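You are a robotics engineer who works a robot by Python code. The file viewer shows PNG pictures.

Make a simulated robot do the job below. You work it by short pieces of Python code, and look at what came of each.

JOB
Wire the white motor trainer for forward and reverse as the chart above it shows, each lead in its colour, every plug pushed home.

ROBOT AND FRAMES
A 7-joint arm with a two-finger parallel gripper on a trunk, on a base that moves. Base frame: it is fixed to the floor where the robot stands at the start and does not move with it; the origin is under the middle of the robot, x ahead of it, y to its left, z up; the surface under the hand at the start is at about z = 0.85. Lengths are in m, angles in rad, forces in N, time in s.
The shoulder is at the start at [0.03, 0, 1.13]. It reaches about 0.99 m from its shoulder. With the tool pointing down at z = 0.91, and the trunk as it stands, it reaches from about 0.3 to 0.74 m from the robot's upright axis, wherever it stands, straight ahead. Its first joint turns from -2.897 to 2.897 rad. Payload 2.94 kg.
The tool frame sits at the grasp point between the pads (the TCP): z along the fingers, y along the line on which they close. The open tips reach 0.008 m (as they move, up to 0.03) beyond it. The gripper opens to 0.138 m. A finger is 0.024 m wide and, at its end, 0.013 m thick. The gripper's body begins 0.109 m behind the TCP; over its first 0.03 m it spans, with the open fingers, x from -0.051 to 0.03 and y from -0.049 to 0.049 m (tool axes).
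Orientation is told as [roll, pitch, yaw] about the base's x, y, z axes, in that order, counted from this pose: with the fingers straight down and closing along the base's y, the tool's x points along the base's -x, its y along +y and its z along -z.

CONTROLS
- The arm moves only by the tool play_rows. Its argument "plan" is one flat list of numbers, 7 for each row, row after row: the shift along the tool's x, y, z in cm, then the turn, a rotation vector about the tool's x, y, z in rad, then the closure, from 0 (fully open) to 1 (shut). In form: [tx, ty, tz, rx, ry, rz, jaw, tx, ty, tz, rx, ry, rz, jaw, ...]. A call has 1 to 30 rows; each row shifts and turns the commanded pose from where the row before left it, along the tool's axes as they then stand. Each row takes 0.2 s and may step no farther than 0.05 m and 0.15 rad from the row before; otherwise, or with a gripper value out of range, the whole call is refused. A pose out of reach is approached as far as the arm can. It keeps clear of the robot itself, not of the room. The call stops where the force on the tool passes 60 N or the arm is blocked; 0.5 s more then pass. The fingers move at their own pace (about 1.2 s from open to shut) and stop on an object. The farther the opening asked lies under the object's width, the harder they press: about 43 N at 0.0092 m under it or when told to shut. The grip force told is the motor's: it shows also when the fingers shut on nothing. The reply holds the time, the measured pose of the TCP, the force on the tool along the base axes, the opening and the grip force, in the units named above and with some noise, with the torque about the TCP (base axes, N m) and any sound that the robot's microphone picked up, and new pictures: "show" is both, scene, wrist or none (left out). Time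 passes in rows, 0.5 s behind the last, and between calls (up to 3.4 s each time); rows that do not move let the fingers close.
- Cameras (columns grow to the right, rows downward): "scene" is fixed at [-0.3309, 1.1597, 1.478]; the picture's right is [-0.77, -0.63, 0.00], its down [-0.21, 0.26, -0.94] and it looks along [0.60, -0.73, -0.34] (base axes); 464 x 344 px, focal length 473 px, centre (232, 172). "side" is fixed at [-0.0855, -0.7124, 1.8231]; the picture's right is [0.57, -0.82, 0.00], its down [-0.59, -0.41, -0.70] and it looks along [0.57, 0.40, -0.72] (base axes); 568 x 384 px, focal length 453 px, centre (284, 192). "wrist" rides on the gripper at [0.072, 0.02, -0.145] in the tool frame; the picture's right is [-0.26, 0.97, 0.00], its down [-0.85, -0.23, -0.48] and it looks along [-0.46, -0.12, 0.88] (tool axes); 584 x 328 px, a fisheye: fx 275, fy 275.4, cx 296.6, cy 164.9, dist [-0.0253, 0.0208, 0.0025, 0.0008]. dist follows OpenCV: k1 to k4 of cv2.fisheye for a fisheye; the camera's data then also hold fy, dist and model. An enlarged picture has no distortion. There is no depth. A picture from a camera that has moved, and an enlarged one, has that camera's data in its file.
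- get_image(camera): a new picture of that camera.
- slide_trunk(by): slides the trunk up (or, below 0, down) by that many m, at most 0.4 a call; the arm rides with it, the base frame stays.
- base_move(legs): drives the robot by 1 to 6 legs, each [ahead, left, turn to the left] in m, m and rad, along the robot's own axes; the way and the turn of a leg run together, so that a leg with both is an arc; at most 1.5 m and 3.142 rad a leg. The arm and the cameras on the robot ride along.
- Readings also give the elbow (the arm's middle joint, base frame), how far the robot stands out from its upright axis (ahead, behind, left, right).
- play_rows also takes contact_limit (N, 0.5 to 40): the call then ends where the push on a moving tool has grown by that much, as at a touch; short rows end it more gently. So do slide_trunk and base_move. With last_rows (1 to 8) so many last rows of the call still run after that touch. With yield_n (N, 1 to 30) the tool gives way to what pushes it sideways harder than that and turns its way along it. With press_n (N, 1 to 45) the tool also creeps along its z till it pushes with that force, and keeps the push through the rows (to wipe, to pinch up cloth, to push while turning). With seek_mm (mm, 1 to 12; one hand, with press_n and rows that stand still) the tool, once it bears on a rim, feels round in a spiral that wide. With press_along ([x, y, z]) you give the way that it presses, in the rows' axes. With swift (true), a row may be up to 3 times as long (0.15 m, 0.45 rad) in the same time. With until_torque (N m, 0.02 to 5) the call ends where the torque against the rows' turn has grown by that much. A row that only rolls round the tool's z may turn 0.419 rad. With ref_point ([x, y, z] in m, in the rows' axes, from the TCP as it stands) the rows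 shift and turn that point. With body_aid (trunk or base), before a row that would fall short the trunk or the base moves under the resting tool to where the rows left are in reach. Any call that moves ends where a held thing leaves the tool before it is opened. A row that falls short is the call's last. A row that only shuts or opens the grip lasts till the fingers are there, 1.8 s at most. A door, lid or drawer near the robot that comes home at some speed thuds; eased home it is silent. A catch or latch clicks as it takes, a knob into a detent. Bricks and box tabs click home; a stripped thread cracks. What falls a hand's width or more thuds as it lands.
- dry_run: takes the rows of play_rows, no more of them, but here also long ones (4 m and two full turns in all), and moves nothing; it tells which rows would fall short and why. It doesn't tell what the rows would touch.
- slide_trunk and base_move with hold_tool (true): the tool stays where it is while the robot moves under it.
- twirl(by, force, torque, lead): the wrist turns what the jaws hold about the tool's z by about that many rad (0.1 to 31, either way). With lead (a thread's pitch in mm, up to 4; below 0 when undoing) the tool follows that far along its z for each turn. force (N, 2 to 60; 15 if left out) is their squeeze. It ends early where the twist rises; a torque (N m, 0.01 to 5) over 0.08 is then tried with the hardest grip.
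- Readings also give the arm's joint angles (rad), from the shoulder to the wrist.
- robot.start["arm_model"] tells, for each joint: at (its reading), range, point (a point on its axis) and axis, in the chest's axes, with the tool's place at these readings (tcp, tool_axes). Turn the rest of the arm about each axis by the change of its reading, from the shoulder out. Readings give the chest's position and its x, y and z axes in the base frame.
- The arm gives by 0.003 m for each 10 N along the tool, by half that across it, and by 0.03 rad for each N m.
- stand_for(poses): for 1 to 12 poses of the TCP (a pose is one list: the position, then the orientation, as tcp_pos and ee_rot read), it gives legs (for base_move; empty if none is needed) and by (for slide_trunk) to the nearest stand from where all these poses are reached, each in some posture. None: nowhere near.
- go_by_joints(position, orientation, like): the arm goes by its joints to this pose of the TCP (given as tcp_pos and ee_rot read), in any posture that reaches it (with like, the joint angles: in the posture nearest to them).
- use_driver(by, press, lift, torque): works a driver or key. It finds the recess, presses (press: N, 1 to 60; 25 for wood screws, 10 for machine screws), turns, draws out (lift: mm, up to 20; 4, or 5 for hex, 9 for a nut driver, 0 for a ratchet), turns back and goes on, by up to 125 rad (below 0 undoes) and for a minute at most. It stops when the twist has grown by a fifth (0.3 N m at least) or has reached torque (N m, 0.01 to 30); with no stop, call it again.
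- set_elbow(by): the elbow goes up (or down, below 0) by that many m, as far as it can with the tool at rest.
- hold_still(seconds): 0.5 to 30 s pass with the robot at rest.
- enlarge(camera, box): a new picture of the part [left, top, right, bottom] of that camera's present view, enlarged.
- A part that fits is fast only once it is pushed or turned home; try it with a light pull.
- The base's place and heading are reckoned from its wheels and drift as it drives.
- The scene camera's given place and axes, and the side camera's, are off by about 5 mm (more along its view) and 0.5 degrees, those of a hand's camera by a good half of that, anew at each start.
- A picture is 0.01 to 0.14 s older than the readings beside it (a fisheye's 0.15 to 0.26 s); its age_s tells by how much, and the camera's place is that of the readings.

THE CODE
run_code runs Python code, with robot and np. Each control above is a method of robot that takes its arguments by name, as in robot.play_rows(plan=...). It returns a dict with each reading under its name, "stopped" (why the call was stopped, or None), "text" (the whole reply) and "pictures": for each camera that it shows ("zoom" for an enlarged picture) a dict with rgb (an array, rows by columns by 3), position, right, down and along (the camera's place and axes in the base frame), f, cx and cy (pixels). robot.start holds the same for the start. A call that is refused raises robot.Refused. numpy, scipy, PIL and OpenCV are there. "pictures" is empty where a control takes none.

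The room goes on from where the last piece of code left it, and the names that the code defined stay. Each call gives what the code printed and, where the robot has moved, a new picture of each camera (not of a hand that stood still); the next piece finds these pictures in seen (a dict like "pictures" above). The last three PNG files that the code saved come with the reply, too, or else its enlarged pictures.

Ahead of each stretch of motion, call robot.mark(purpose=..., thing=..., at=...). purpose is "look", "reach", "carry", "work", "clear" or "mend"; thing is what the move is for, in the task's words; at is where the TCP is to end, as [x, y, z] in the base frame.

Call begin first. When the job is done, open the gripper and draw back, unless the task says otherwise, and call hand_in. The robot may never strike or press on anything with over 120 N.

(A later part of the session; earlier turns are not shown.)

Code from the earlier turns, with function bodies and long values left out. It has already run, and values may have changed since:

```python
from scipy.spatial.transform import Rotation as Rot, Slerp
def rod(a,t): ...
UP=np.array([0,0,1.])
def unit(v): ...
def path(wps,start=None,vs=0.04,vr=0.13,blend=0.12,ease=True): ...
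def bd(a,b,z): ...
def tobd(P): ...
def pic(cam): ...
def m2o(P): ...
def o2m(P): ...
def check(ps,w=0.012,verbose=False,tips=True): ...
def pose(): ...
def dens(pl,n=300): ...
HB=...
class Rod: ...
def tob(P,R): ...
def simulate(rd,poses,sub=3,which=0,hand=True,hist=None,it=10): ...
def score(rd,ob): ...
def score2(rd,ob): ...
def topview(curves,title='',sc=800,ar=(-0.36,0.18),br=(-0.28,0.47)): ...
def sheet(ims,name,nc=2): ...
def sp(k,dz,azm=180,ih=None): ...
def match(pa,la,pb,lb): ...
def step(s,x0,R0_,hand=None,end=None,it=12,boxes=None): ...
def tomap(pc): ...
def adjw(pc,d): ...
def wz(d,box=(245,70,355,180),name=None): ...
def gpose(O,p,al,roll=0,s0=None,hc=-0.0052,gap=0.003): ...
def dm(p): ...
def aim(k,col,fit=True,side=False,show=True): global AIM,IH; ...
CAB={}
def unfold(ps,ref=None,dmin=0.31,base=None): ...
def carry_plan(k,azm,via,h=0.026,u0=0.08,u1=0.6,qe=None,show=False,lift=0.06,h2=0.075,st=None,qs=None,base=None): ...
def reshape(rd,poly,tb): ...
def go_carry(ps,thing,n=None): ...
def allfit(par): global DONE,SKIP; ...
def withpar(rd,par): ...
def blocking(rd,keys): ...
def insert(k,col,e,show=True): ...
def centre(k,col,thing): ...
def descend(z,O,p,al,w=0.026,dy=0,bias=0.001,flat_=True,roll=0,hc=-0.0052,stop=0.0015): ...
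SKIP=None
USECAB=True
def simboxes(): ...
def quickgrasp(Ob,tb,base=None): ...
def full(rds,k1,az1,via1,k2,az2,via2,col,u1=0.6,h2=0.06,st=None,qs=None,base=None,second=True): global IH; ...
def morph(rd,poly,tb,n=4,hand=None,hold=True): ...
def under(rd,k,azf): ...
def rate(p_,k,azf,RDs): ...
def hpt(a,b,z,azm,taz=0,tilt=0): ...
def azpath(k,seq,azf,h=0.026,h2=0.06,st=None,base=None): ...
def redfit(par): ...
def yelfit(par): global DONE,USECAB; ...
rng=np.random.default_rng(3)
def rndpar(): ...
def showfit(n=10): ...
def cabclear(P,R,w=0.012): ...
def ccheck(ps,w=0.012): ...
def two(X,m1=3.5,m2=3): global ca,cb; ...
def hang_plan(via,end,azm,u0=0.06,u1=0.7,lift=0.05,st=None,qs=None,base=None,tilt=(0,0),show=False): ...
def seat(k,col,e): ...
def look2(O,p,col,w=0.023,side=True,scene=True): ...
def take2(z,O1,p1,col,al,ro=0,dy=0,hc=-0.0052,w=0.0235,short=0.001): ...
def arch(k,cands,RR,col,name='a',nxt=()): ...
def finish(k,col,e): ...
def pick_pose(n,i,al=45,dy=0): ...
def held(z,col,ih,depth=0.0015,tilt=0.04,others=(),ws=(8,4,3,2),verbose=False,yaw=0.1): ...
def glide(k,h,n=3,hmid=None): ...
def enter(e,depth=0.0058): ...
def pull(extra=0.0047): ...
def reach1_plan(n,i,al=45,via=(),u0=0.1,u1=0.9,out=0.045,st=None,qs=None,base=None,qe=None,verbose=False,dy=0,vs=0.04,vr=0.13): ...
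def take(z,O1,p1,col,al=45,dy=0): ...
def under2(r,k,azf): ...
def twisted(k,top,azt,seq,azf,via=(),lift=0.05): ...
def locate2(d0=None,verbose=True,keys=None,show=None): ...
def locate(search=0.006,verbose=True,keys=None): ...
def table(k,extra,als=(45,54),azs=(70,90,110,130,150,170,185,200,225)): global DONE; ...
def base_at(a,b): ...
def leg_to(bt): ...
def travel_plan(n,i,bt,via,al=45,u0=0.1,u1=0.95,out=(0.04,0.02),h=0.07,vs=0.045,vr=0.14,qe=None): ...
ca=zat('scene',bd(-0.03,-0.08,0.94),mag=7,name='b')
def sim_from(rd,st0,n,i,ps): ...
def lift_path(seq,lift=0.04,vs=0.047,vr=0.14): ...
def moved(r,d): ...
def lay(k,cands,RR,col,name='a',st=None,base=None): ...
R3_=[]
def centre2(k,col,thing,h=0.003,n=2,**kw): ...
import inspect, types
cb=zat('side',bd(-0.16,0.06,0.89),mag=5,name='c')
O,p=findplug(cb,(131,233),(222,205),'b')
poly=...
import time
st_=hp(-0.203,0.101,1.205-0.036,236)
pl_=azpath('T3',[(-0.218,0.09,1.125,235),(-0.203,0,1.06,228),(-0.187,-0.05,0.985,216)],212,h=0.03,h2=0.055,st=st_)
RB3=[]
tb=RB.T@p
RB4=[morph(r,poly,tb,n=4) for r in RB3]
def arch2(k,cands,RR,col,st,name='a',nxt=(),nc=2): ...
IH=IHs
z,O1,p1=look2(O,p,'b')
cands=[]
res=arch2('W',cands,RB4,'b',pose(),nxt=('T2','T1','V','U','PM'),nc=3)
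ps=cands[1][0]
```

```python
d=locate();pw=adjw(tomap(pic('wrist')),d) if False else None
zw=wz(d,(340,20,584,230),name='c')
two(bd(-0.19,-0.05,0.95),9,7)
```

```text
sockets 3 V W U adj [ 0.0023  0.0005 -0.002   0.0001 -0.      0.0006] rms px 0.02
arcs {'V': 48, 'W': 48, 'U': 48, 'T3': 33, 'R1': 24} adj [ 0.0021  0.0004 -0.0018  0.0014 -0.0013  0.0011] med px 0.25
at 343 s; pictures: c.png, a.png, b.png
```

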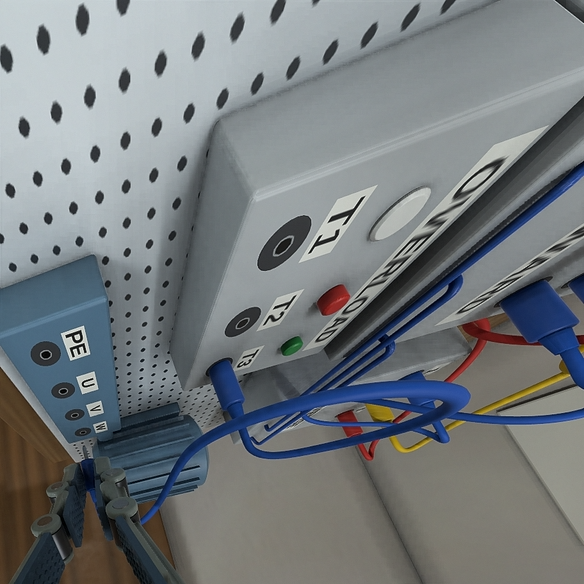

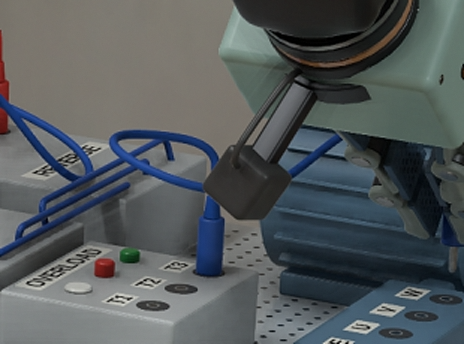

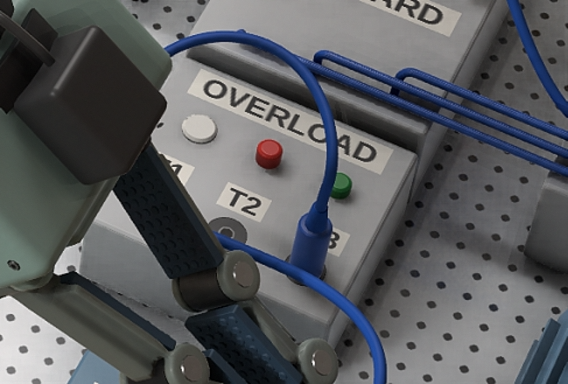

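```python
la=[(212,200),(213,160),(200,143),(165,135),(125,135),(113,143),(135,163),(165,178),(200,187),(290,175),(340,138)]
lb=np.array([(236,415),(250,448),(280,455),(350,440),(420,422),(455,407),(460,395),(430,390),(350,393),(280,408),(220,432),(185,458),(160,500),(142,521)],float)
C=match(ca,la,zw,lb);print(C.round(3))
lb2=[(323,205),(331,150),(320,95),(285,55),(230,37),(190,40),(168,50)]
print(match(cb,lb2,zw,lb).round(3))
lb3=[(220,238),(270,262),(320,287),(360,322),(380,370)]
print(match(cb,lb3,zw,lb[8:]).round(3))
```

```text
[[-0.172 -0.071  0.929]
 [-0.17  -0.073  0.947]
 [-0.175 -0.046  0.961]
 [-0.152 -0.061  0.959]
 [-0.144 -0.034  0.964]
 [-0.149 -0.01   0.966]
 [-0.168  0.005  0.963]
 [-0.182  0.005  0.959]
 [-0.201  0.01   0.959]
 [-0.222 -0.038  0.956]
 [-0.23  -0.074  0.966]]
[[-0.178 -0.061  0.935]
 [-0.17  -0.058  0.956]
 [-0.154 -0.047  0.961]
 [-0.146 -0.03   0.964]
 [-0.15  -0.011  0.966]
 [-0.159  0.     0.968]
 [-0.165  0.006  0.965]]
[[-0.225 -0.041  0.959]
 [-0.23  -0.06   0.965]
 [-0.233 -0.078  0.968]
 [-0.243 -0.095  0.975]
 [-0.247 -0.106  0.971]]
at 343 s; pictures: none, as the robot has not moved
```

```python
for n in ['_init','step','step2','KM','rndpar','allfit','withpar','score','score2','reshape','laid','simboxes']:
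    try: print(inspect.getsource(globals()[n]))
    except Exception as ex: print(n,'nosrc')
print([m for m in dir(Rod) if not m.startswith('__')])
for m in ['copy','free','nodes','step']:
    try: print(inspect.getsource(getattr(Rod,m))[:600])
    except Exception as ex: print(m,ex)
```

```text
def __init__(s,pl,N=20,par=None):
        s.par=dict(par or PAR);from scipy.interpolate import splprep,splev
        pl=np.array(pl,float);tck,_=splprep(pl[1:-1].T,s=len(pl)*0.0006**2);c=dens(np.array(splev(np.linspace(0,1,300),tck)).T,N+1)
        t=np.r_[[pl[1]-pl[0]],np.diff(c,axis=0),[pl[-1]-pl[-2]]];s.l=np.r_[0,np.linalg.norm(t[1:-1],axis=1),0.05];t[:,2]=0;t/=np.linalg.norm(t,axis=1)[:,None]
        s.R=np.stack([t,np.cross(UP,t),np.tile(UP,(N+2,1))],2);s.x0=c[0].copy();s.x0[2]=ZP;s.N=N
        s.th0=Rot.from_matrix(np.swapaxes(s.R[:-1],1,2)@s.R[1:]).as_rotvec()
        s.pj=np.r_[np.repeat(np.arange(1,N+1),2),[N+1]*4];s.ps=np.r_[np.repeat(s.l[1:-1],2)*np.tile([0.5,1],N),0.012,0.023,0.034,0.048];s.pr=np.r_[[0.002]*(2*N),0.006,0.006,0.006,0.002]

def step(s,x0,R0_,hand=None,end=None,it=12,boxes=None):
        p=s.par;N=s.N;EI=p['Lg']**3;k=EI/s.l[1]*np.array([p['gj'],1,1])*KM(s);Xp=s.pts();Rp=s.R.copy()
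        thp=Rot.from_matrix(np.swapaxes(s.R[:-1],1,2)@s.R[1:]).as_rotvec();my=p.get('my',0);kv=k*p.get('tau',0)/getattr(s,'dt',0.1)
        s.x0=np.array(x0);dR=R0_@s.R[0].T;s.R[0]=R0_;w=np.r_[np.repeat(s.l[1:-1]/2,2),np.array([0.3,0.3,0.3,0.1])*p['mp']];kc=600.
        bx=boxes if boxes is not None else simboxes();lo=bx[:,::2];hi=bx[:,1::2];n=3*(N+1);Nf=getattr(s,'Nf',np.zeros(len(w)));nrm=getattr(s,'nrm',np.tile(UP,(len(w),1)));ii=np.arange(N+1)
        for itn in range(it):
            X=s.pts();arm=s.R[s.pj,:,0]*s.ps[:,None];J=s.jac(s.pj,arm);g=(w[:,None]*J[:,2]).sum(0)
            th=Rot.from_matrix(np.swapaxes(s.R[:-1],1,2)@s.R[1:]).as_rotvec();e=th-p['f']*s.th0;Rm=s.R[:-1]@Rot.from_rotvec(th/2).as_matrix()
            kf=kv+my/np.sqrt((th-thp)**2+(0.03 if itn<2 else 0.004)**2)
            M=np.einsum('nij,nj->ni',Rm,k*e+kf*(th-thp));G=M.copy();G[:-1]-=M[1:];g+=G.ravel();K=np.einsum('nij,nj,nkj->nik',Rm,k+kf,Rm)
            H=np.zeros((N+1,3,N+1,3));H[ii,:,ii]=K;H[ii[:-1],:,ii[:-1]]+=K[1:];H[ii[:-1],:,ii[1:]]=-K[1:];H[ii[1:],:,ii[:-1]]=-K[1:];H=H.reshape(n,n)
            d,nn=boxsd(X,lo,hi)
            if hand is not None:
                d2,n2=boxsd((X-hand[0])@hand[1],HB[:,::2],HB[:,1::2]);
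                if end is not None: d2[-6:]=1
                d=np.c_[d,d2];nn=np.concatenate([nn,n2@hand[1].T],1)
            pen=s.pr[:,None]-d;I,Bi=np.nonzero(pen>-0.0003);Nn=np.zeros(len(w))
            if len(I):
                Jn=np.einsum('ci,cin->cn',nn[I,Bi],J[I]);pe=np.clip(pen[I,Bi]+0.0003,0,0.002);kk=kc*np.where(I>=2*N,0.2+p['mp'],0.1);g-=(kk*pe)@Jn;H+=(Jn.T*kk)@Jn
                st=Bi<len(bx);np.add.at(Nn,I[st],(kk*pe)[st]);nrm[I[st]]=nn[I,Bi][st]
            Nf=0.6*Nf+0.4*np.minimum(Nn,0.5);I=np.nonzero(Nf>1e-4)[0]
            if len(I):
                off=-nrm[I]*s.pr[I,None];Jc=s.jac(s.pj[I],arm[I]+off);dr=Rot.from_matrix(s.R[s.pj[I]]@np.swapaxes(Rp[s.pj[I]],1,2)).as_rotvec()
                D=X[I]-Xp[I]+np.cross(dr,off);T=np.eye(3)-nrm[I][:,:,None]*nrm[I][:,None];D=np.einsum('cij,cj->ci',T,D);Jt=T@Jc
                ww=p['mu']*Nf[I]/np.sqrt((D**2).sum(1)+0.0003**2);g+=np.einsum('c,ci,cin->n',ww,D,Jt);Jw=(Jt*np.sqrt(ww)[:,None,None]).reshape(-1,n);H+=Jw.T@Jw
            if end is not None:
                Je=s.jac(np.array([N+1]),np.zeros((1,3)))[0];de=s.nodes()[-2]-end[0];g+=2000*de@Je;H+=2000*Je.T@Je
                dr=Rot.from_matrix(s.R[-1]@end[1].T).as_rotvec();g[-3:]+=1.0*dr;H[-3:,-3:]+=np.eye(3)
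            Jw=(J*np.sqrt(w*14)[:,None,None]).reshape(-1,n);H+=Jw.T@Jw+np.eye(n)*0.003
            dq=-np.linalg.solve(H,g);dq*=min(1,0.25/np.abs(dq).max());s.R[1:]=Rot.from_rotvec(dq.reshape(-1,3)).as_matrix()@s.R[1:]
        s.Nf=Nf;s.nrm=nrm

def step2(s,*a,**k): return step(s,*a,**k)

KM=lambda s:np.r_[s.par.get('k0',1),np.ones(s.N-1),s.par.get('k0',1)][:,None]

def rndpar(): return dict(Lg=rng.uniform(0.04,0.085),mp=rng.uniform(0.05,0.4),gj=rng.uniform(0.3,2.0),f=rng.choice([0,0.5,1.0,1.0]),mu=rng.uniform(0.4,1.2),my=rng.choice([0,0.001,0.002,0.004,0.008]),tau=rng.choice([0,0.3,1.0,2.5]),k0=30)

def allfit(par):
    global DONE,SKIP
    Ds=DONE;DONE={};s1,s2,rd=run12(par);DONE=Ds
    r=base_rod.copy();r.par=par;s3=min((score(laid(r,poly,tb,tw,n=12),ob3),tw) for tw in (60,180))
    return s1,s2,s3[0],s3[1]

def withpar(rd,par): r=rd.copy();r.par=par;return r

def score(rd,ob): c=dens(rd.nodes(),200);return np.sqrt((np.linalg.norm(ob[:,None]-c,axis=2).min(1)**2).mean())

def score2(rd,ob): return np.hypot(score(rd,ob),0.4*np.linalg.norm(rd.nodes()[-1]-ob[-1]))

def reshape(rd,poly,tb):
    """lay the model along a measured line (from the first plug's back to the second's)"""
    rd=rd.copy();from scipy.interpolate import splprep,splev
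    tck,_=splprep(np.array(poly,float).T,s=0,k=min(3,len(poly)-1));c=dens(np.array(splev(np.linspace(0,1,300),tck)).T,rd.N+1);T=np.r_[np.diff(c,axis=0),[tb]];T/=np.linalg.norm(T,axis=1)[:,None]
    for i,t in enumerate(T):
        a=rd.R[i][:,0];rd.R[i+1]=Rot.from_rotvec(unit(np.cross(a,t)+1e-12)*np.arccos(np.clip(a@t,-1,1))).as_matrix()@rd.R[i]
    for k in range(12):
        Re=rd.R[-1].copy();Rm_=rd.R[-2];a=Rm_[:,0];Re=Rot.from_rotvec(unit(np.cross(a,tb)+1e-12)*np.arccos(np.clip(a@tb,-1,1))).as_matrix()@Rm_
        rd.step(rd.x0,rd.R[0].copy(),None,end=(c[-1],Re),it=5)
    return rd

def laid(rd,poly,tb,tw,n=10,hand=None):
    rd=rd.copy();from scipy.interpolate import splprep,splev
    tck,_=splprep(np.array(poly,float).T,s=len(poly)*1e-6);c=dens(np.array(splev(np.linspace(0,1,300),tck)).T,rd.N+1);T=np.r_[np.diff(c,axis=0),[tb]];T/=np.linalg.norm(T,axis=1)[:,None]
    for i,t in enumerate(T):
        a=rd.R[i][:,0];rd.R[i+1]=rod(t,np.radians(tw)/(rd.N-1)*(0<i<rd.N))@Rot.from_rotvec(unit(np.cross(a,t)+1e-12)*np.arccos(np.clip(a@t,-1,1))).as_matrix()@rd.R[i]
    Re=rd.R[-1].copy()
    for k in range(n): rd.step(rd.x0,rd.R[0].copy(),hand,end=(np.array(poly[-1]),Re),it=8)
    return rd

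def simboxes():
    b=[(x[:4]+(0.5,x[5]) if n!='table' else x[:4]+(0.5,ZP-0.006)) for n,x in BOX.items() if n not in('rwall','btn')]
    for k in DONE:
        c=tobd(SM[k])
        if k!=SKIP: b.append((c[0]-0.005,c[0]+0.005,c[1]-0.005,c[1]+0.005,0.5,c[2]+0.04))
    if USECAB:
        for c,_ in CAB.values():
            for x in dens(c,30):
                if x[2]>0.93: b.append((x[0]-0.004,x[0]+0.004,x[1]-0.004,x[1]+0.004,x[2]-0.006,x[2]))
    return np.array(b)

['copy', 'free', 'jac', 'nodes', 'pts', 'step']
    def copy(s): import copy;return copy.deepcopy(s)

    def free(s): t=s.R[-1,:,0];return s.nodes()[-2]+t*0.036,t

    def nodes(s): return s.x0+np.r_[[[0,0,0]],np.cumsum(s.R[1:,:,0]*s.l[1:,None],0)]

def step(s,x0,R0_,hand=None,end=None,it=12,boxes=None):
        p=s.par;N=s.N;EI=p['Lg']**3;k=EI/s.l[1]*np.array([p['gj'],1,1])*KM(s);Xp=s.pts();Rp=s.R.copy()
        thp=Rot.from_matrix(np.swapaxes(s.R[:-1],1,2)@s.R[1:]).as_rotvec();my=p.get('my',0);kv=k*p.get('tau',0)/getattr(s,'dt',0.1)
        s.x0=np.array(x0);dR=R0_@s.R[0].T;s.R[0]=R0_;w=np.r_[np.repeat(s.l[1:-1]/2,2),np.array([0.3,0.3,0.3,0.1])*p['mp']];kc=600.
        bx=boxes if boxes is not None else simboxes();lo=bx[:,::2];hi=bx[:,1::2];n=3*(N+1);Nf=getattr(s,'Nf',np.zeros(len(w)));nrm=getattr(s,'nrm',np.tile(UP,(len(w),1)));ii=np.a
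at 343 s; pictures: none, as the robot has not moved
```

```python
def tw(r): return np.degrees(Rot.from_matrix(np.swapaxes(r.R[:-1],1,2)@r.R[1:]).as_rotvec()[:,0].sum())
print('hang',[round(tw(r)) for r in R3_],'laid',[round(tw(r)) for r in RB3],'morphed',[round(tw(r)) for r in RB4],'final',[round(tw(r)) for r in res[1]])
print('rest bend',np.degrees(RB4[0].th0.sum(0)).round())
obC=np.array([(-0.178,-0.061,0.935),(-0.17,-0.058,0.956),(-0.154,-0.047,0.961),(-0.146,-0.03,0.964),(-0.15,-0.011,0.966),(-0.159,0,0.968),(-0.168,0.005,0.963),(-0.182,0.005,0.959),(-0.201,0.005,0.959),(-0.224,-0.04,0.958),(-0.23,-0.06,0.965),(-0.233,-0.078,0.968),(-0.243,-0.095,0.975)])
stG=gpose(m2o(O1),dm(p1),50,hc=-0.006);psW=ps;CABs=dict(CAB);CAB.pop('b3',None);print('USECAB',USECAB,SKIP)
SKIP='T3'
def carried(r,hist=None):
    r=r.copy();r.dt=0.2;simulate(r,[stG]+psW+[psW[-1]]*4,sub=2,it=8,which=1,hist=hist);return r
t0=time.time();ims=[]
for r in RB4:
    h=[];r2=carried(r,h);print(round(score(r2,obC),4),round(tw(r2)));ims.append(topview([(x,'b',1) for x in h[::2]]+[(r2.nodes(),'b',2),(obC,'r',1)],sc=1100,ar=(-0.36,0.06),br=(-0.28,0.2)))
sheet(ims,'a');print(time.time()-t0)
```

```text
hang [-136, -41, -107, -94] laid [-107, -65, -86, -85] morphed [-90, 0, -68, -67] final [174, 259, 215, 217]
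rest bend [  0.   0. 180.]
USECAB True None
0.0525 167
0.0528 247
0.0527 196
0.0526 196
6.570084095001221
at 343 s; pictures: a.png
```

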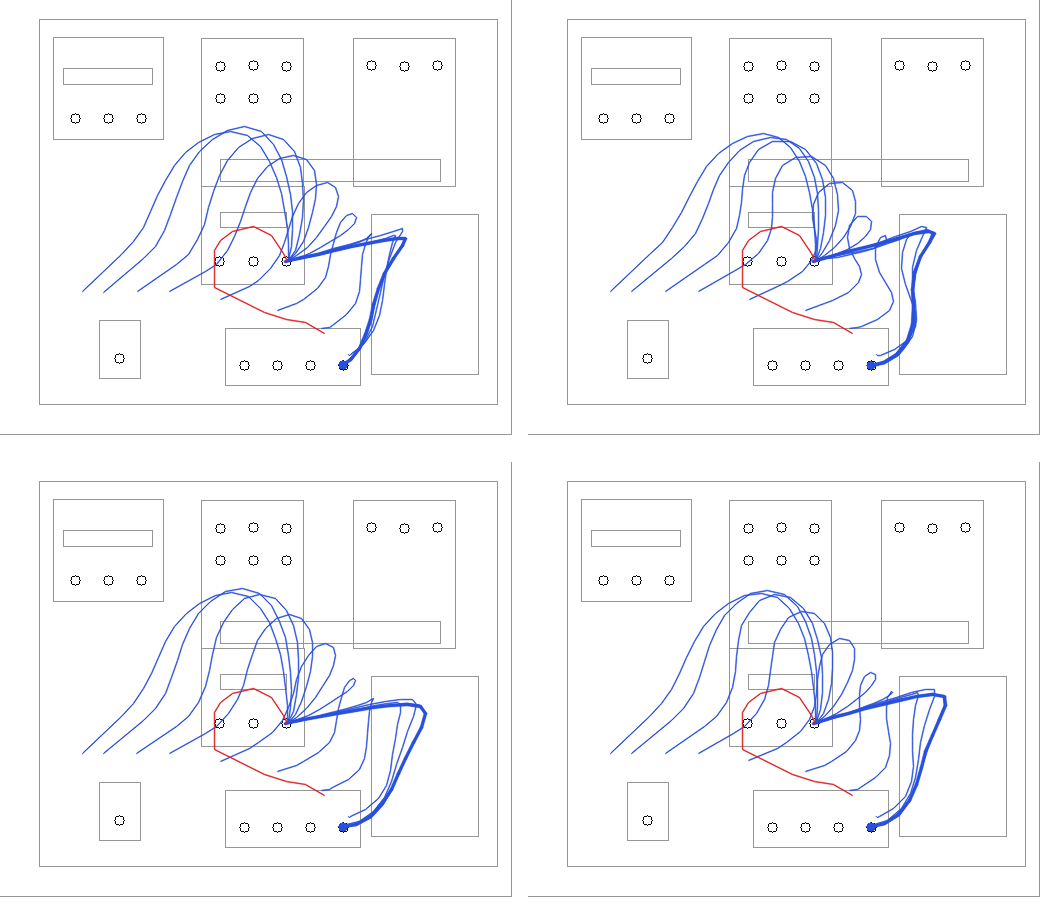

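```python
obL=np.array(poly)[1:]
def rnd2(): return dict(Lg=rng.uniform(0.055,0.085),mp=rng.uniform(0.15,0.45),gj=float(np.exp(rng.uniform(np.log(0.5),np.log(3)))),f=rng.choice([0,0.5,1.0,1.0]),mu=rng.uniform(0.15,0.6),my=rng.choice([0.001,0.002,0.004,0.008,0.012,0.02]),tau=rng.choice([0,0.6,2.0]),k0=30)
def hist3(par):
    r=withpar(R3_[1],par);r.dt=0.2;simulate(r,[st_]*4,sub=1,it=8);simulate(r,[st_]+pl_+[sp3]*3,sub=2,it=6);s1=score2(r,np.r_[obL,[tobd(O+p*0.014)]])
    r=morph(r,poly,tb,n=3);r2=r.copy();simulate(r2,[stG]+psW+[psW[-1]]*3,sub=2,it=6,which=1);return s1,score(r2,obC),tw(r),tw(r2),r2
IHc=IH;IH=(np.array([0.0065,-0.0002,0.0391]),unit(np.array([0.708,-0.002,0.706])));sp3=sp('T3',0,212);IH=IHc
FIT=[];t0=time.time()
while time.time()-t0<100:
    par=rnd2();FIT.append((par,)+hist3(par))
print(len(FIT))
for x in sorted(FIT,key=lambda x:x[2])[:14]: print({k:round(float(v),3) for k,v in x[0].items()},np.round(x[1:5],3))
```

```text
48
{'Lg': 0.076, 'mp': 0.238, 'gj': 0.894, 'f': 0.0, 'mu': 0.259, 'my': 0.001, 'tau': 0.0, 'k0': 30.0} [ 0.029  0.046 26.804 96.455]
{'Lg': 0.081, 'mp': 0.447, 'gj': 0.764, 'f': 0.0, 'mu': 0.27, 'my': 0.004, 'tau': 0.0, 'k0': 30.0} [  0.029   0.049  19.055 214.116]
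{'Lg': 0.079, 'mp': 0.28, 'gj': 1.092, 'f': 0.0, 'mu': 0.403, 'my': 0.008, 'tau': 0.0, 'k0': 30.0} [  0.031   0.05   18.628 230.548]
{'Lg': 0.058, 'mp': 0.418, 'gj': 1.026, 'f': 0.0, 'mu': 0.272, 'my': 0.002, 'tau': 0.6, 'k0': 30.0} [  0.036   0.05   66.168 294.546]
{'Lg': 0.078, 'mp': 0.341, 'gj': 1.862, 'f': 0.0, 'mu': 0.253, 'my': 0.008, 'tau': 2.0, 'k0': 30.0} [  0.047   0.051  13.403 249.764]
{'Lg': 0.085, 'mp': 0.153, 'gj': 1.724, 'f': 0.0, 'mu': 0.546, 'my': 0.02, 'tau': 0.0, 'k0': 30.0} [  0.052   0.051   3.962 244.156]
{'Lg': 0.064, 'mp': 0.228, 'gj': 1.851, 'f': 0.0, 'mu': 0.417, 'my': 0.004, 'tau': 2.0, 'k0': 30.0} [  0.026   0.051  29.016 276.756]
{'Lg': 0.061, 'mp': 0.41, 'gj': 2.051, 'f': 0.0, 'mu': 0.389, 'my': 0.012, 'tau': 0.0, 'k0': 30.0} [  0.041   0.051  29.041 273.064]
{'Lg': 0.077, 'mp': 0.338, 'gj': 1.892, 'f': 0.5, 'mu': 0.317, 'my': 0.002, 'tau': 0.6, 'k0': 30.0} [  0.028   0.051  -0.855 218.774]
{'Lg': 0.075, 'mp': 0.248, 'gj': 0.638, 'f': 0.0, 'mu': 0.213, 'my': 0.004, 'tau': 2.0, 'k0': 30.0} [  0.047   0.051  15.76  301.803]
{'Lg': 0.069, 'mp': 0.212, 'gj': 0.543, 'f': 0.0, 'mu': 0.536, 'my': 0.002, 'tau': 2.0, 'k0': 30.0} [  0.029   0.051  39.041 324.395]
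{'Lg': 0.065, 'mp': 0.381, 'gj': 1.71, 'f': 0.0, 'mu': 0.449, 'my': 0.008, 'tau': 2.0, 'k0': 30.0} [  0.029   0.051  20.485 278.031]
{'Lg': 0.082, 'mp': 0.214, 'gj': 1.322, 'f': 0.5, 'mu': 0.427, 'my': 0.002, 'tau': 0.6, 'k0': 30.0} [  0.033   0.051 -15.816 214.227]
{'Lg': 0.06, 'mp': 0.298, 'gj': 1.399, 'f': 0.0, 'mu': 0.306, 'my': 0.012, 'tau': 0.6, 'k0': 30.0} [  0.047   0.051  29.794 285.746]
at 343 s; pictures: none, as the robot has not moved
```

```python
Pn,Rn=pose();Ob_=tobd(o2m(Pn+Rn@IH[0]));polyC=np.r_[obC,[(-0.257,-0.108,0.975),(-0.269,-0.112,0.965),Ob_+[0,0,0.036]]]
print('len',np.linalg.norm(np.diff(polyC,axis=0),axis=1).sum(),RB4[0].l[1:-1].sum(),Ob_)
RF=[carried(r) for r in RB4]
RC=[];ims=[]
for r in RF:
    r2=morph(r,polyC,-UP,n=0);t1=tw(r2);r2.dt=0.2
    Re=r.R[-1].copy();xe=r.nodes()[-2]
    for k in range(25): r2.step(r2.x0,r2.R[0].copy(),None,end=(xe,Re),it=8)
    print(round(t1),round(tw(r2)),round(score(r2,obC),4),r2.nodes()[:,2].max().round(3));RC.append(r2);ims.append(topview([(r2.nodes(),'b',2),(obC,'r',1)],sc=1100,ar=(-0.36,0.06),br=(-0.28,0.2)))
sheet(ims,'a')
```

```text
len 0.30272200963956303 0.32041995224400893 [-0.2745 -0.113   0.9152]
90 142 0.017 0.991
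539 188 0.0488 0.98
461 358 0.0271 0.981
462 390 0.0226 0.981
at 343 s; pictures: a.png
```

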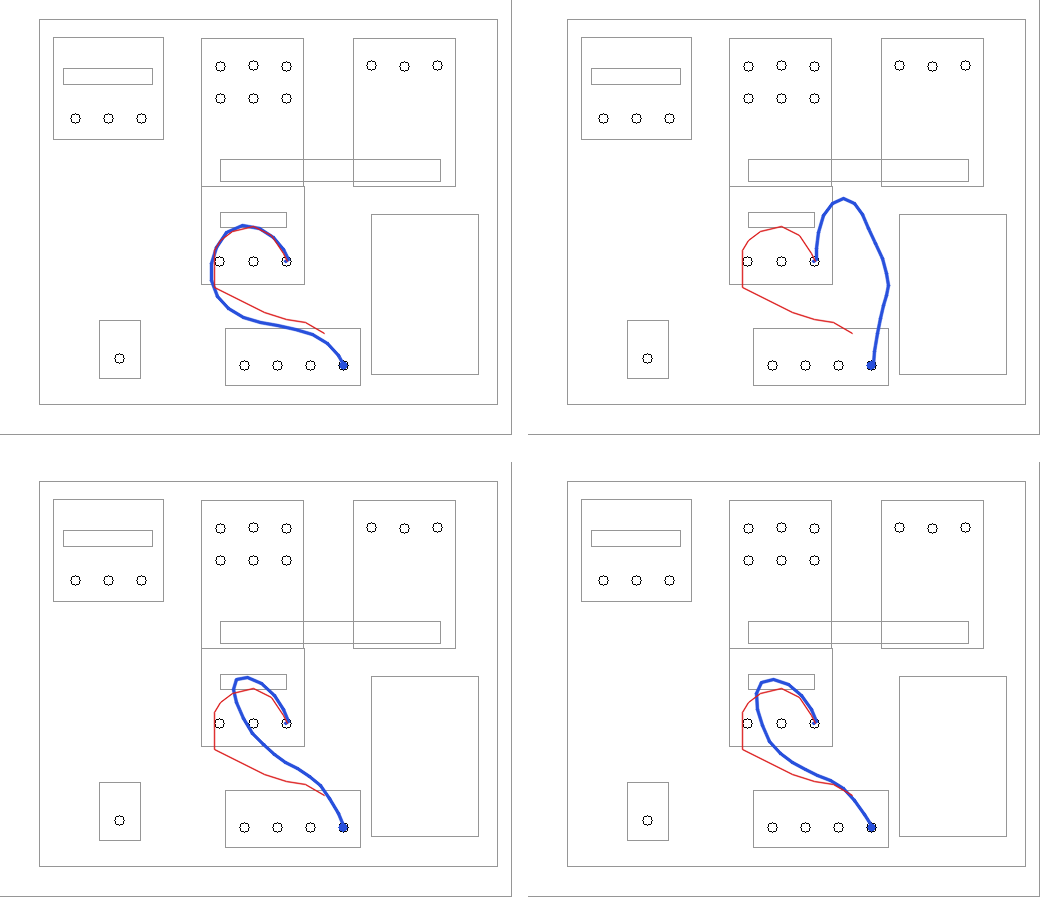

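```python
def build(rd,poly,tb,twd=None,Re=None,tw0=100):
    rd=rd.copy();from scipy.interpolate import splprep,splev
    tck,_=splprep(np.array(poly,float).T,s=len(poly)*3e-6);c=dens(np.array(splev(np.linspace(0,1,300),tck)).T,rd.N+1);T=np.r_[np.diff(c,axis=0),[tb]];T/=np.linalg.norm(T,axis=1)[:,None]
    def go(twd):
        for i,t in enumerate(T):
            a=rd.R[i][:,0];rd.R[i+1]=rod(t,np.radians(twd)/(rd.N-1)*(0<i<rd.N))@Rot.from_rotvec(unit(np.cross(a,t)+1e-12)*np.arccos(np.clip(a@t,-1,1))).as_matrix()@rd.R[i]
    if Re is not None:
        go(0);a=np.degrees(Rot.from_matrix(rd.R[-1].T@Re).as_rotvec()[0]);twd=(a-tw0+180)%360-180+tw0
    go(twd);return rd
base3=RB4[0].copy();base3.l[1:-1]*=0.308/base3.l[1:-1].sum();base3.ps[:2*base3.N]=np.repeat(base3.l[1:-1],2)*np.tile([0.5,1],base3.N);base3.dt=0.2
def rnd3(): return dict(Lg=rng.uniform(0.055,0.1),mp=rng.uniform(0.15,0.45),gj=float(np.exp(rng.uniform(np.log(0.5),np.log(4)))),f=rng.choice([0,0,0.5,1.0,-0.5,-1]),mu=rng.uniform(0.15,0.6),my=rng.choice([0.001,0.004,0.008,0.015,0.03,0.06]),tau=rng.choice([0,0.6,2.0,6.0]),k0=rng.choice([2,30]),tw=rng.uniform(-120,150))
def hist4(par):
    r=build(withpar(base3,par),poly,tb,par['tw']);Re=r.R[-1].copy()
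    for k in range(3): r.step(r.x0,r.R[0].copy(),None,end=(np.array(poly[-1]),Re),it=6)
    s1=score(r,obL);r2=r.copy();simulate(r2,[stG]+psW+[psW[-1]]*3,sub=2,it=6,which=1);return s1,score(r2,obC),tw(r),tw(r2),r2
FIT=[];t0=time.time()
while time.time()-t0<170:
    par=rnd3();FIT.append((par,)+hist4(par))
print(len(FIT))
for x in sorted(FIT,key=lambda x:x[2])[:16]: print({k:round(float(v),3) for k,v in x[0].items()},np.round(x[1:5],3))
```

```text
155
{'Lg': 0.083, 'mp': 0.239, 'gj': 3.051, 'f': -0.5, 'mu': 0.44, 'my': 0.004, 'tau': 0.0, 'k0': 30.0, 'tw': 134.3} [  0.015   0.044 101.096 -36.422]
{'Lg': 0.062, 'mp': 0.399, 'gj': 3.293, 'f': -1.0, 'mu': 0.599, 'my': 0.004, 'tau': 0.0, 'k0': 30.0, 'tw': -31.068} [  0.009   0.044 -42.252  17.21 ]
{'Lg': 0.077, 'mp': 0.151, 'gj': 2.581, 'f': -0.5, 'mu': 0.168, 'my': 0.001, 'tau': 2.0, 'k0': 30.0, 'tw': 19.52} [ 0.006  0.045  9.521 97.822]
{'Lg': 0.086, 'mp': 0.24, 'gj': 1.078, 'f': -1.0, 'mu': 0.321, 'my': 0.008, 'tau': 0.0, 'k0': 30.0, 'tw': 136.364} [  0.018   0.046 116.245 233.961]
{'Lg': 0.081, 'mp': 0.28, 'gj': 3.239, 'f': -1.0, 'mu': 0.208, 'my': 0.001, 'tau': 2.0, 'k0': 2.0, 'tw': -56.625} [  0.007   0.047 -62.55   19.253]
{'Lg': 0.097, 'mp': 0.357, 'gj': 0.842, 'f': -0.5, 'mu': 0.375, 'my': 0.008, 'tau': 0.0, 'k0': 30.0, 'tw': 134.014} [  0.021   0.047 112.372 252.861]
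{'Lg': 0.082, 'mp': 0.31, 'gj': 1.507, 'f': -0.5, 'mu': 0.521, 'my': 0.004, 'tau': 2.0, 'k0': 30.0, 'tw': 66.101} [  0.006   0.047  57.695 186.329]
{'Lg': 0.086, 'mp': 0.186, 'gj': 2.358, 'f': 0.5, 'mu': 0.581, 'my': 0.001, 'tau': 0.0, 'k0': 30.0, 'tw': 23.27} [  0.018   0.047  -4.64  -66.047]
{'Lg': 0.078, 'mp': 0.194, 'gj': 0.727, 'f': -1.0, 'mu': 0.264, 'my': 0.015, 'tau': 0.6, 'k0': 30.0, 'tw': -21.344} [  0.008   0.047 -23.131 125.279]
{'Lg': 0.081, 'mp': 0.425, 'gj': 1.571, 'f': -1.0, 'mu': 0.157, 'my': 0.015, 'tau': 2.0, 'k0': 30.0, 'tw': -27.08} [  0.004   0.048 -28.586 137.293]
{'Lg': 0.096, 'mp': 0.318, 'gj': 1.553, 'f': 0.0, 'mu': 0.415, 'my': 0.004, 'tau': 0.0, 'k0': 2.0, 'tw': 55.211} [ 0.02   0.048 30.314 66.796]
{'Lg': 0.098, 'mp': 0.234, 'gj': 2.524, 'f': -1.0, 'mu': 0.542, 'my': 0.015, 'tau': 0.0, 'k0': 2.0, 'tw': 132.173} [  0.01    0.048 111.777 191.174]
{'Lg': 0.097, 'mp': 0.327, 'gj': 3.979, 'f': 1.0, 'mu': 0.37, 'my': 0.004, 'tau': 0.0, 'k0': 30.0, 'tw': 40.34} [  0.016   0.048   9.38  -30.631]
{'Lg': 0.098, 'mp': 0.376, 'gj': 0.665, 'f': -0.5, 'mu': 0.461, 'my': 0.004, 'tau': 2.0, 'k0': 30.0, 'tw': 41.613} [  0.009   0.048  33.06  216.551]
{'Lg': 0.069, 'mp': 0.413, 'gj': 0.663, 'f': 0.0, 'mu': 0.318, 'my': 0.001, 'tau': 0.6, 'k0': 30.0, 'tw': 135.467} [  0.008   0.048 111.922 278.906]
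{'Lg': 0.099, 'mp': 0.309, 'gj': 3.147, 'f': -1.0, 'mu': 0.248, 'my': 0.015, 'tau': 6.0, 'k0': 30.0, 'tw': 118.125} [  0.003   0.049 113.687 245.084]
at 343 s; pictures: none, as the robot has not moved
```

```python
F=sorted(FIT,key=lambda x:x[2])
sheet([topview([(x[5].nodes(),'b',2),(obC,'r',1)],'gj%.1f f%.1f z%.3f'%(x[0]['gj'],x[0]['f'],x[5].nodes()[:,2].max()),sc=900,ar=(-0.33,-0.02),br=(-0.25,0.1)) for x in F[:12]],'a',4)
ReC=RF[0].R[-1].copy();xeC=Ob_+[0,0,0.036];hb=tob(Pn,Rn)
def holdC(par,n=14):
    r=build(withpar(base3,par),polyC,-UP,Re=rod(UP,np.radians(par['dtw']))@ReC,tw0=70);t1=tw(r);Re=r.R[-1].copy()
    for k in range(n): r.step(r.x0,r.R[0].copy(),hb,end=(xeC,Re),it=6)
    return score(r,obC),t1,tw(r),r
FIT2=[];t0=time.time()
while time.time()-t0<70:
    par=rnd3();par['dtw']=rng.uniform(-90,90);par['tau']=0;FIT2.append((par,)+holdC(par))
print(len(FIT2))
for x in sorted(FIT2,key=lambda x:x[1]):
    if x[0]['my']<0.02 and x[1]<0.009: print({k:round(float(v),3) for k,v in x[0].items() if k not in('tw','mp','mu','tau')},np.round(x[1:4],3))
```

```text
181
{'Lg': 0.071, 'gj': 1.997, 'f': 0.0, 'my': 0.015, 'k0': 2.0, 'dtw': 40.233} [ 0.004 47.649 48.555]
{'Lg': 0.076, 'gj': 0.536, 'f': 0.5, 'my': 0.015, 'k0': 2.0, 'dtw': 78.901} [ 0.004  9.529 17.885]
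{'Lg': 0.067, 'gj': 2.501, 'f': 1.0, 'my': 0.008, 'k0': 2.0, 'dtw': 63.539} [ 0.005 24.674 24.636]
{'Lg': 0.059, 'gj': 1.425, 'f': 1.0, 'my': 0.008, 'k0': 2.0, 'dtw': 74.156} [ 0.006 14.207  8.964]
{'Lg': 0.067, 'gj': 2.447, 'f': 0.5, 'my': 0.015, 'k0': 2.0, 'dtw': -68.727} [  0.006 155.062 138.344]
{'Lg': 0.068, 'gj': 2.17, 'f': 0.0, 'my': 0.015, 'k0': 2.0, 'dtw': -60.611} [  0.006 147.061 135.131]
{'Lg': 0.069, 'gj': 1.205, 'f': 0.0, 'my': 0.008, 'k0': 2.0, 'dtw': 51.569} [ 0.006 36.474 43.373]
{'Lg': 0.085, 'gj': 0.523, 'f': -0.5, 'my': 0.015, 'k0': 2.0, 'dtw': 62.234} [ 0.006 25.961 47.201]
{'Lg': 0.056, 'gj': 2.334, 'f': 1.0, 'my': 0.015, 'k0': 30.0, 'dtw': 40.771} [ 0.007 47.119 53.933]
{'Lg': 0.084, 'gj': 0.807, 'f': -0.5, 'my': 0.015, 'k0': 2.0, 'dtw': -68.211} [  0.007 154.553 163.487]
{'Lg': 0.086, 'gj': 2.932, 'f': 0.0, 'my': 0.015, 'k0': 2.0, 'dtw': 80.954} [ 0.007  7.506 22.816]
{'Lg': 0.057, 'gj': 3.987, 'f': 1.0, 'my': 0.008, 'k0': 30.0, 'dtw': 59.594} [ 0.007 28.563 31.345]
{'Lg': 0.079, 'gj': 2.324, 'f': 0.0, 'my': 0.008, 'k0': 2.0, 'dtw': 28.547} [ 0.007 59.169 62.753]
{'Lg': 0.066, 'gj': 0.642, 'f': 0.0, 'my': 0.008, 'k0': 2.0, 'dtw': -50.816} [  0.007 137.405 137.366]
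{'Lg': 0.06, 'gj': 0.663, 'f': 1.0, 'my': 0.015, 'k0': 30.0, 'dtw': -82.002} [  0.007 168.147 172.027]
{'Lg': 0.067, 'gj': 1.046, 'f': 0.0, 'my': 0.008, 'k0': 2.0, 'dtw': 19.757} [ 0.007 67.835 68.214]
{'Lg': 0.058, 'gj': 2.129, 'f': 1.0, 'my': 0.008, 'k0': 2.0, 'dtw': -18.201} [  0.008 105.254  83.307]
{'Lg': 0.068, 'gj': 2.191, 'f': 0.0, 'my': 0.015, 'k0': 30.0, 'dtw': -36.904} [  0.008 123.691 127.111]
{'Lg': 0.057, 'gj': 2.016, 'f': -0.5, 'my': 0.015, 'k0': 30.0, 'dtw': 73.761} [ 0.008 14.597 26.125]
{'Lg': 0.091, 'gj': 1.054, 'f': 0.0, 'my': 0.015, 'k0': 2.0, 'dtw': 35.12} [ 0.009 52.69  71.349]
{'Lg': 0.075, 'gj': 0.919, 'f': -0.5, 'my': 0.008, 'k0': 2.0, 'dtw': -28.094} [  0.009 115.007 126.39 ]
{'Lg': 0.057, 'gj': 3.771, 'f': -0.5, 'my': 0.015, 'k0': 2.0, 'dtw': -86.93} [  0.009 173.005 151.703]
{'Lg': 0.083, 'gj': 0.966, 'f': -0.5, 'my': 0.008, 'k0': 2.0, 'dtw': 2.634} [  0.009  84.715 110.835]
{'Lg': 0.056, 'gj': 0.752, 'f': 0.0, 'my': 0.008, 'k0': 2.0, 'dtw': -4.045} [ 0.009 91.299 81.805]
{'Lg': 0.065, 'gj': 1.728, 'f': 0.5, 'my': 0.004, 'k0': 2.0, 'dtw': 58.663} [ 0.009 29.48  30.548]
{'Lg': 0.091, 'gj': 0.591, 'f': -0.5, 'my': 0.015, 'k0': 2.0, 'dtw': 56.454} [ 0.009 31.658 62.69 ]
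at 343 s; pictures: a.png
```

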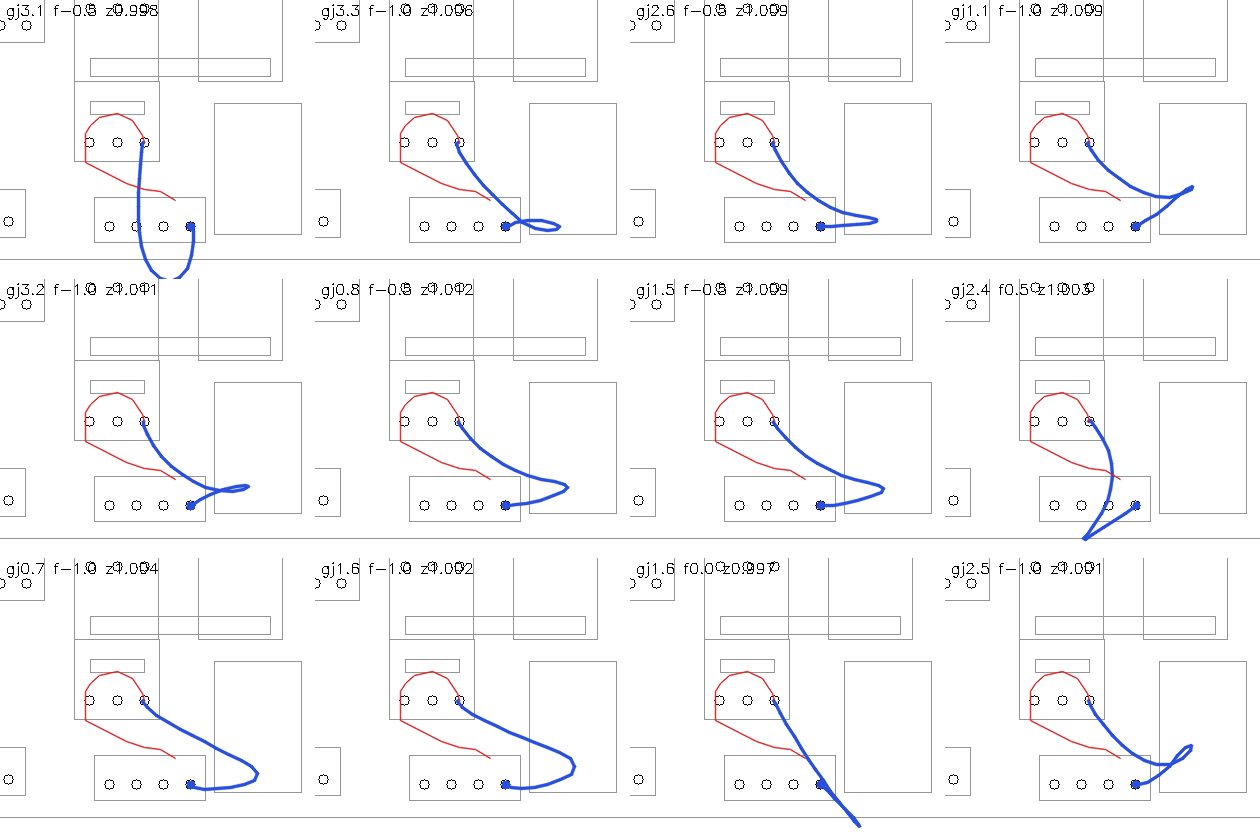

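```python
import textwrap
src=textwrap.dedent(inspect.getsource(step)) if not inspect.getsource(step).startswith('def') else inspect.getsource(step)
src=src.replace("def step(","def step3(").replace("my=p.get('my',0);","my=p.get('my',0)*np.array([p.get('mt',1),1,1]);").replace("        s.Nf=Nf;s.nrm=nrm","        s.Nf=Nf;s.nrm=nrm\n        if p.get('cr',0): s.th0=s.th0+(th-s.th0)*p['cr']")
SRC3=src;exec(src);Rod.step=step3
def rnd4(): return dict(Lg=rng.uniform(0.045,0.09),mp=rng.uniform(0.15,0.45),gj=float(np.exp(rng.uniform(np.log(0.02),np.log(1.5)))),f=rng.choice([0,0,1.0,1.0]),mu=rng.uniform(0.15,0.8),my=rng.choice([0.001,0.004,0.008,0.015,0.03]),mt=rng.choice([0,0.3,1]),tau=rng.choice([0,0.6,2.0,6.0]),k0=rng.choice([2,30]),tw=rng.uniform(-100,60))
FIT3=[];t0=time.time()
while time.time()-t0<170:
    par=rnd4();FIT3.append((par,)+hist4(par))
print(len(FIT3));F=sorted(FIT3,key=lambda x:x[2])
for x in F[:12]: print({k:round(float(v),3) for k,v in x[0].items()},np.round(x[1:5],3))
sheet([topview([(x[5].nodes(),'b',2),(obC,'r',1)],'gj%.2f f%.1f z%.3f'%(x[0]['gj'],x[0]['f'],x[5].nodes()[:,2].max()),sc=900,ar=(-0.33,-0.02),br=(-0.25,0.1)) for x in F[:12]],'a',4);print(HB)
```

```text
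120
{'Lg': 0.073, 'mp': 0.246, 'gj': 0.029, 'f': 1.0, 'mu': 0.214, 'my': 0.03, 'mt': 0.0, 'tau': 0.0, 'k0': 30.0, 'tw': 18.633} [  0.009   0.043 -10.065 316.5  ]
{'Lg': 0.08, 'mp': 0.323, 'gj': 1.482, 'f': 0.0, 'mu': 0.721, 'my': 0.004, 'mt': 0.0, 'tau': 0.0, 'k0': 30.0, 'tw': -25.783} [  0.015   0.048 -50.428  95.469]
{'Lg': 0.089, 'mp': 0.354, 'gj': 0.05, 'f': 0.0, 'mu': 0.705, 'my': 0.001, 'mt': 0.0, 'tau': 0.6, 'k0': 30.0, 'tw': 36.976} [  0.015   0.05   10.006 388.639]
{'Lg': 0.083, 'mp': 0.314, 'gj': 0.405, 'f': 0.0, 'mu': 0.663, 'my': 0.008, 'mt': 1.0, 'tau': 0.0, 'k0': 30.0, 'tw': -32.995} [  0.013   0.05  -47.276 181.579]
{'Lg': 0.071, 'mp': 0.168, 'gj': 0.034, 'f': 0.0, 'mu': 0.498, 'my': 0.001, 'mt': 1.0, 'tau': 6.0, 'k0': 30.0, 'tw': -12.823} [  0.003   0.05  -18.938 344.74 ]
{'Lg': 0.077, 'mp': 0.253, 'gj': 0.156, 'f': 0.0, 'mu': 0.716, 'my': 0.001, 'mt': 0.3, 'tau': 6.0, 'k0': 30.0, 'tw': 18.191} [  0.003   0.05   11.616 372.506]
{'Lg': 0.063, 'mp': 0.285, 'gj': 0.38, 'f': 0.0, 'mu': 0.53, 'my': 0.03, 'mt': 0.0, 'tau': 6.0, 'k0': 30.0, 'tw': -18.665} [  0.002   0.051 -20.963 351.937]
{'Lg': 0.056, 'mp': 0.426, 'gj': 0.15, 'f': 0.0, 'mu': 0.304, 'my': 0.001, 'mt': 0.3, 'tau': 6.0, 'k0': 30.0, 'tw': 39.267} [  0.002   0.051  34.327 402.889]
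{'Lg': 0.053, 'mp': 0.377, 'gj': 0.231, 'f': 0.0, 'mu': 0.696, 'my': 0.001, 'mt': 1.0, 'tau': 6.0, 'k0': 30.0, 'tw': -35.668} [  0.002   0.051 -38.903 329.306]
{'Lg': 0.087, 'mp': 0.439, 'gj': 0.372, 'f': 0.0, 'mu': 0.332, 'my': 0.001, 'mt': 0.0, 'tau': 0.6, 'k0': 30.0, 'tw': -93.342} [   0.014    0.051 -114.824  242.943]
{'Lg': 0.078, 'mp': 0.297, 'gj': 0.083, 'f': 0.0, 'mu': 0.278, 'my': 0.001, 'mt': 1.0, 'tau': 2.0, 'k0': 30.0, 'tw': 24.513} [  0.005   0.051  10.435 365.462]
{'Lg': 0.083, 'mp': 0.318, 'gj': 0.021, 'f': 0.0, 'mu': 0.448, 'my': 0.004, 'mt': 1.0, 'tau': 0.0, 'k0': 30.0, 'tw': -32.168} [  0.017   0.051 -57.538 301.393]
[[-0.012   0.012   0.006   0.022  -0.04    0.0295]
 [-0.012   0.012  -0.022  -0.006  -0.04    0.0295]
 [-0.012   0.012   0.012   0.035  -0.11   -0.04  ]
 [-0.012   0.012  -0.035  -0.012  -0.11   -0.04  ]
 [-0.051   0.03   -0.05    0.05   -0.17   -0.109 ]
 [ 0.06    0.1     0.003   0.043  -0.18   -0.14  ]]
at 343 s; pictures: a.png
```

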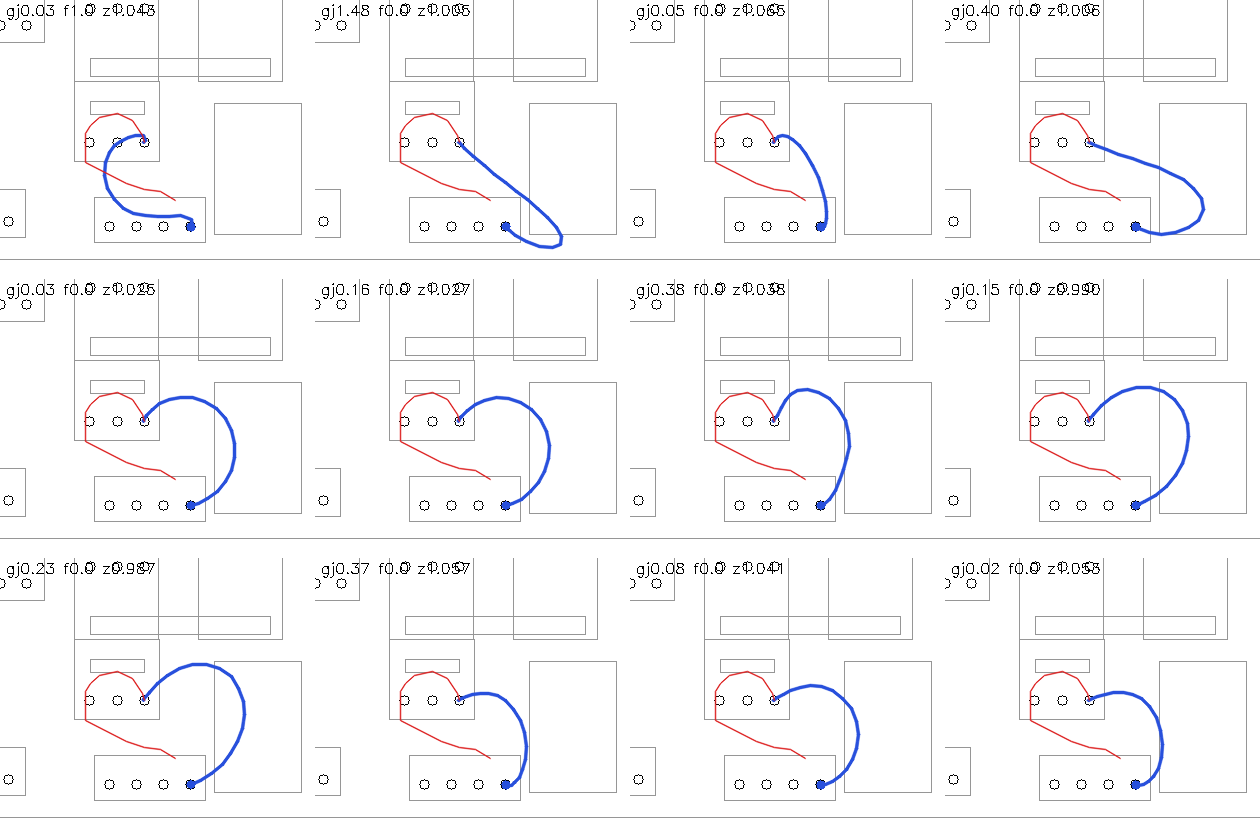

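```python
G=[x for x in sorted(FIT2,key=lambda x:x[1]) if x[0]['my']<0.02 and x[1]<0.0095]
EC=[G[i][4] for i in (0,2,4,6,8,13,16,23)]
for r,t in zip(EC,(0,0.6,2,0,0.6,2,0.6,0)): r.par['tau']=t
def relay(seq,azf,k='W'):
    st=pose();a0=tobd(o2m(st[0]+st[1]@IH[0]));w=[(st[0]+UP*0.03,st[1])]+[hpt(*s) for s in seq]+[sp(k,0.065,azf),sp(k,0.028,azf)]
    w=path(w,vs=0.02,vr=0.06,blend=0.05);return path(unfold(w,IH[0]),blend=0.02)
def evalc(cands,RR,k='W',name='a',col='b',st=None,nc=3):
    ims=[];out=[]
    for ps_,azf,title in cands:
        rs=[]
        for rd in RR:
            r=rd.copy();r.dt=0.2;simulate(r,[st or pose()]+ps_+[sp(k,0,azf)]*3,sub=2,it=6,which=1);simulate(r,[sp(k,0,azf)]*8,sub=1,it=6,which=1,hand=False);rs.append(r)
        print(title,len(ps_),'max b',[round(float(r.nodes()[:,1].max()),3) for r in rs],'tw',[round(tw(r)) for r in rs])
        ims.append(topview([(r.nodes(),col,2) for r in rs],title,sc=1100,ar=(-0.38,0.0),br=(-0.3,0.12)));out.append(rs)
    sheet(ims,name,nc);return out
CN={'up 90':([(-0.25,-0.11,1.14,90),(-0.26,-0.13,1.05,90)],90),
'up right 90':([(-0.23,-0.13,1.135,90),(-0.21,-0.23,1.09,90),(-0.245,-0.19,1.01,90)],90),
'right 90':([(-0.25,-0.15,1.02,90),(-0.20,-0.29,1.03,90),(-0.25,-0.19,1.0,90)],90),
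'up 170':([(-0.25,-0.11,1.14,130),(-0.26,-0.13,1.05,165)],170),
'up right 170':([(-0.23,-0.13,1.135,120),(-0.21,-0.23,1.09,165),(-0.245,-0.19,1.02,170)],170),
'right 170':([(-0.25,-0.15,1.03,100),(-0.20,-0.29,1.04,140),(-0.25,-0.19,1.02,170)],170)}
t0=time.time();cands=[(relay(*v),v[1],k) for k,v in CN.items()];res=evalc(cands,EC);print(time.time()-t0)
```

```text
up 90 12 max b [0.006, 0.006, 0.009, -0.007, 0.008, 0.018, 0.01, 0.021] tw [121, 53, 112, 163, 63, 179, 55, 120]
up right 90 15 max b [0.007, -0.007, 0.009, -0.021, 0.002, 0.017, 0.006, 0.022] tw [116, 61, 112, 186, 56, 194, 57, 121]
right 90 13 max b [0.016, 0.004, 0.008, 0.02, 0.005, 0.02, 0.006, 0.017] tw [60, 40, 101, 78, 48, 152, 53, 71]
up 170 15 max b [0.017, 0.015, 0.016, 0.009, 0.009, 0.019, 0.016, 0.016] tw [82, 48, 120, 110, 76, 175, 78, 138]
up right 170 18 max b [0.017, 0.01, 0.018, 0.01, 0.009, 0.018, 0.017, 0.016] tw [82, 56, 137, 112, 88, 186, 87, 152]
right 170 17 max b [0.018, 0.011, 0.015, 0.015, 0.006, 0.016, 0.013, 0.009] tw [89, 64, 158, 113, 109, 205, 110, 182]
72.1895043849945
at 343 s; pictures: a.png
```

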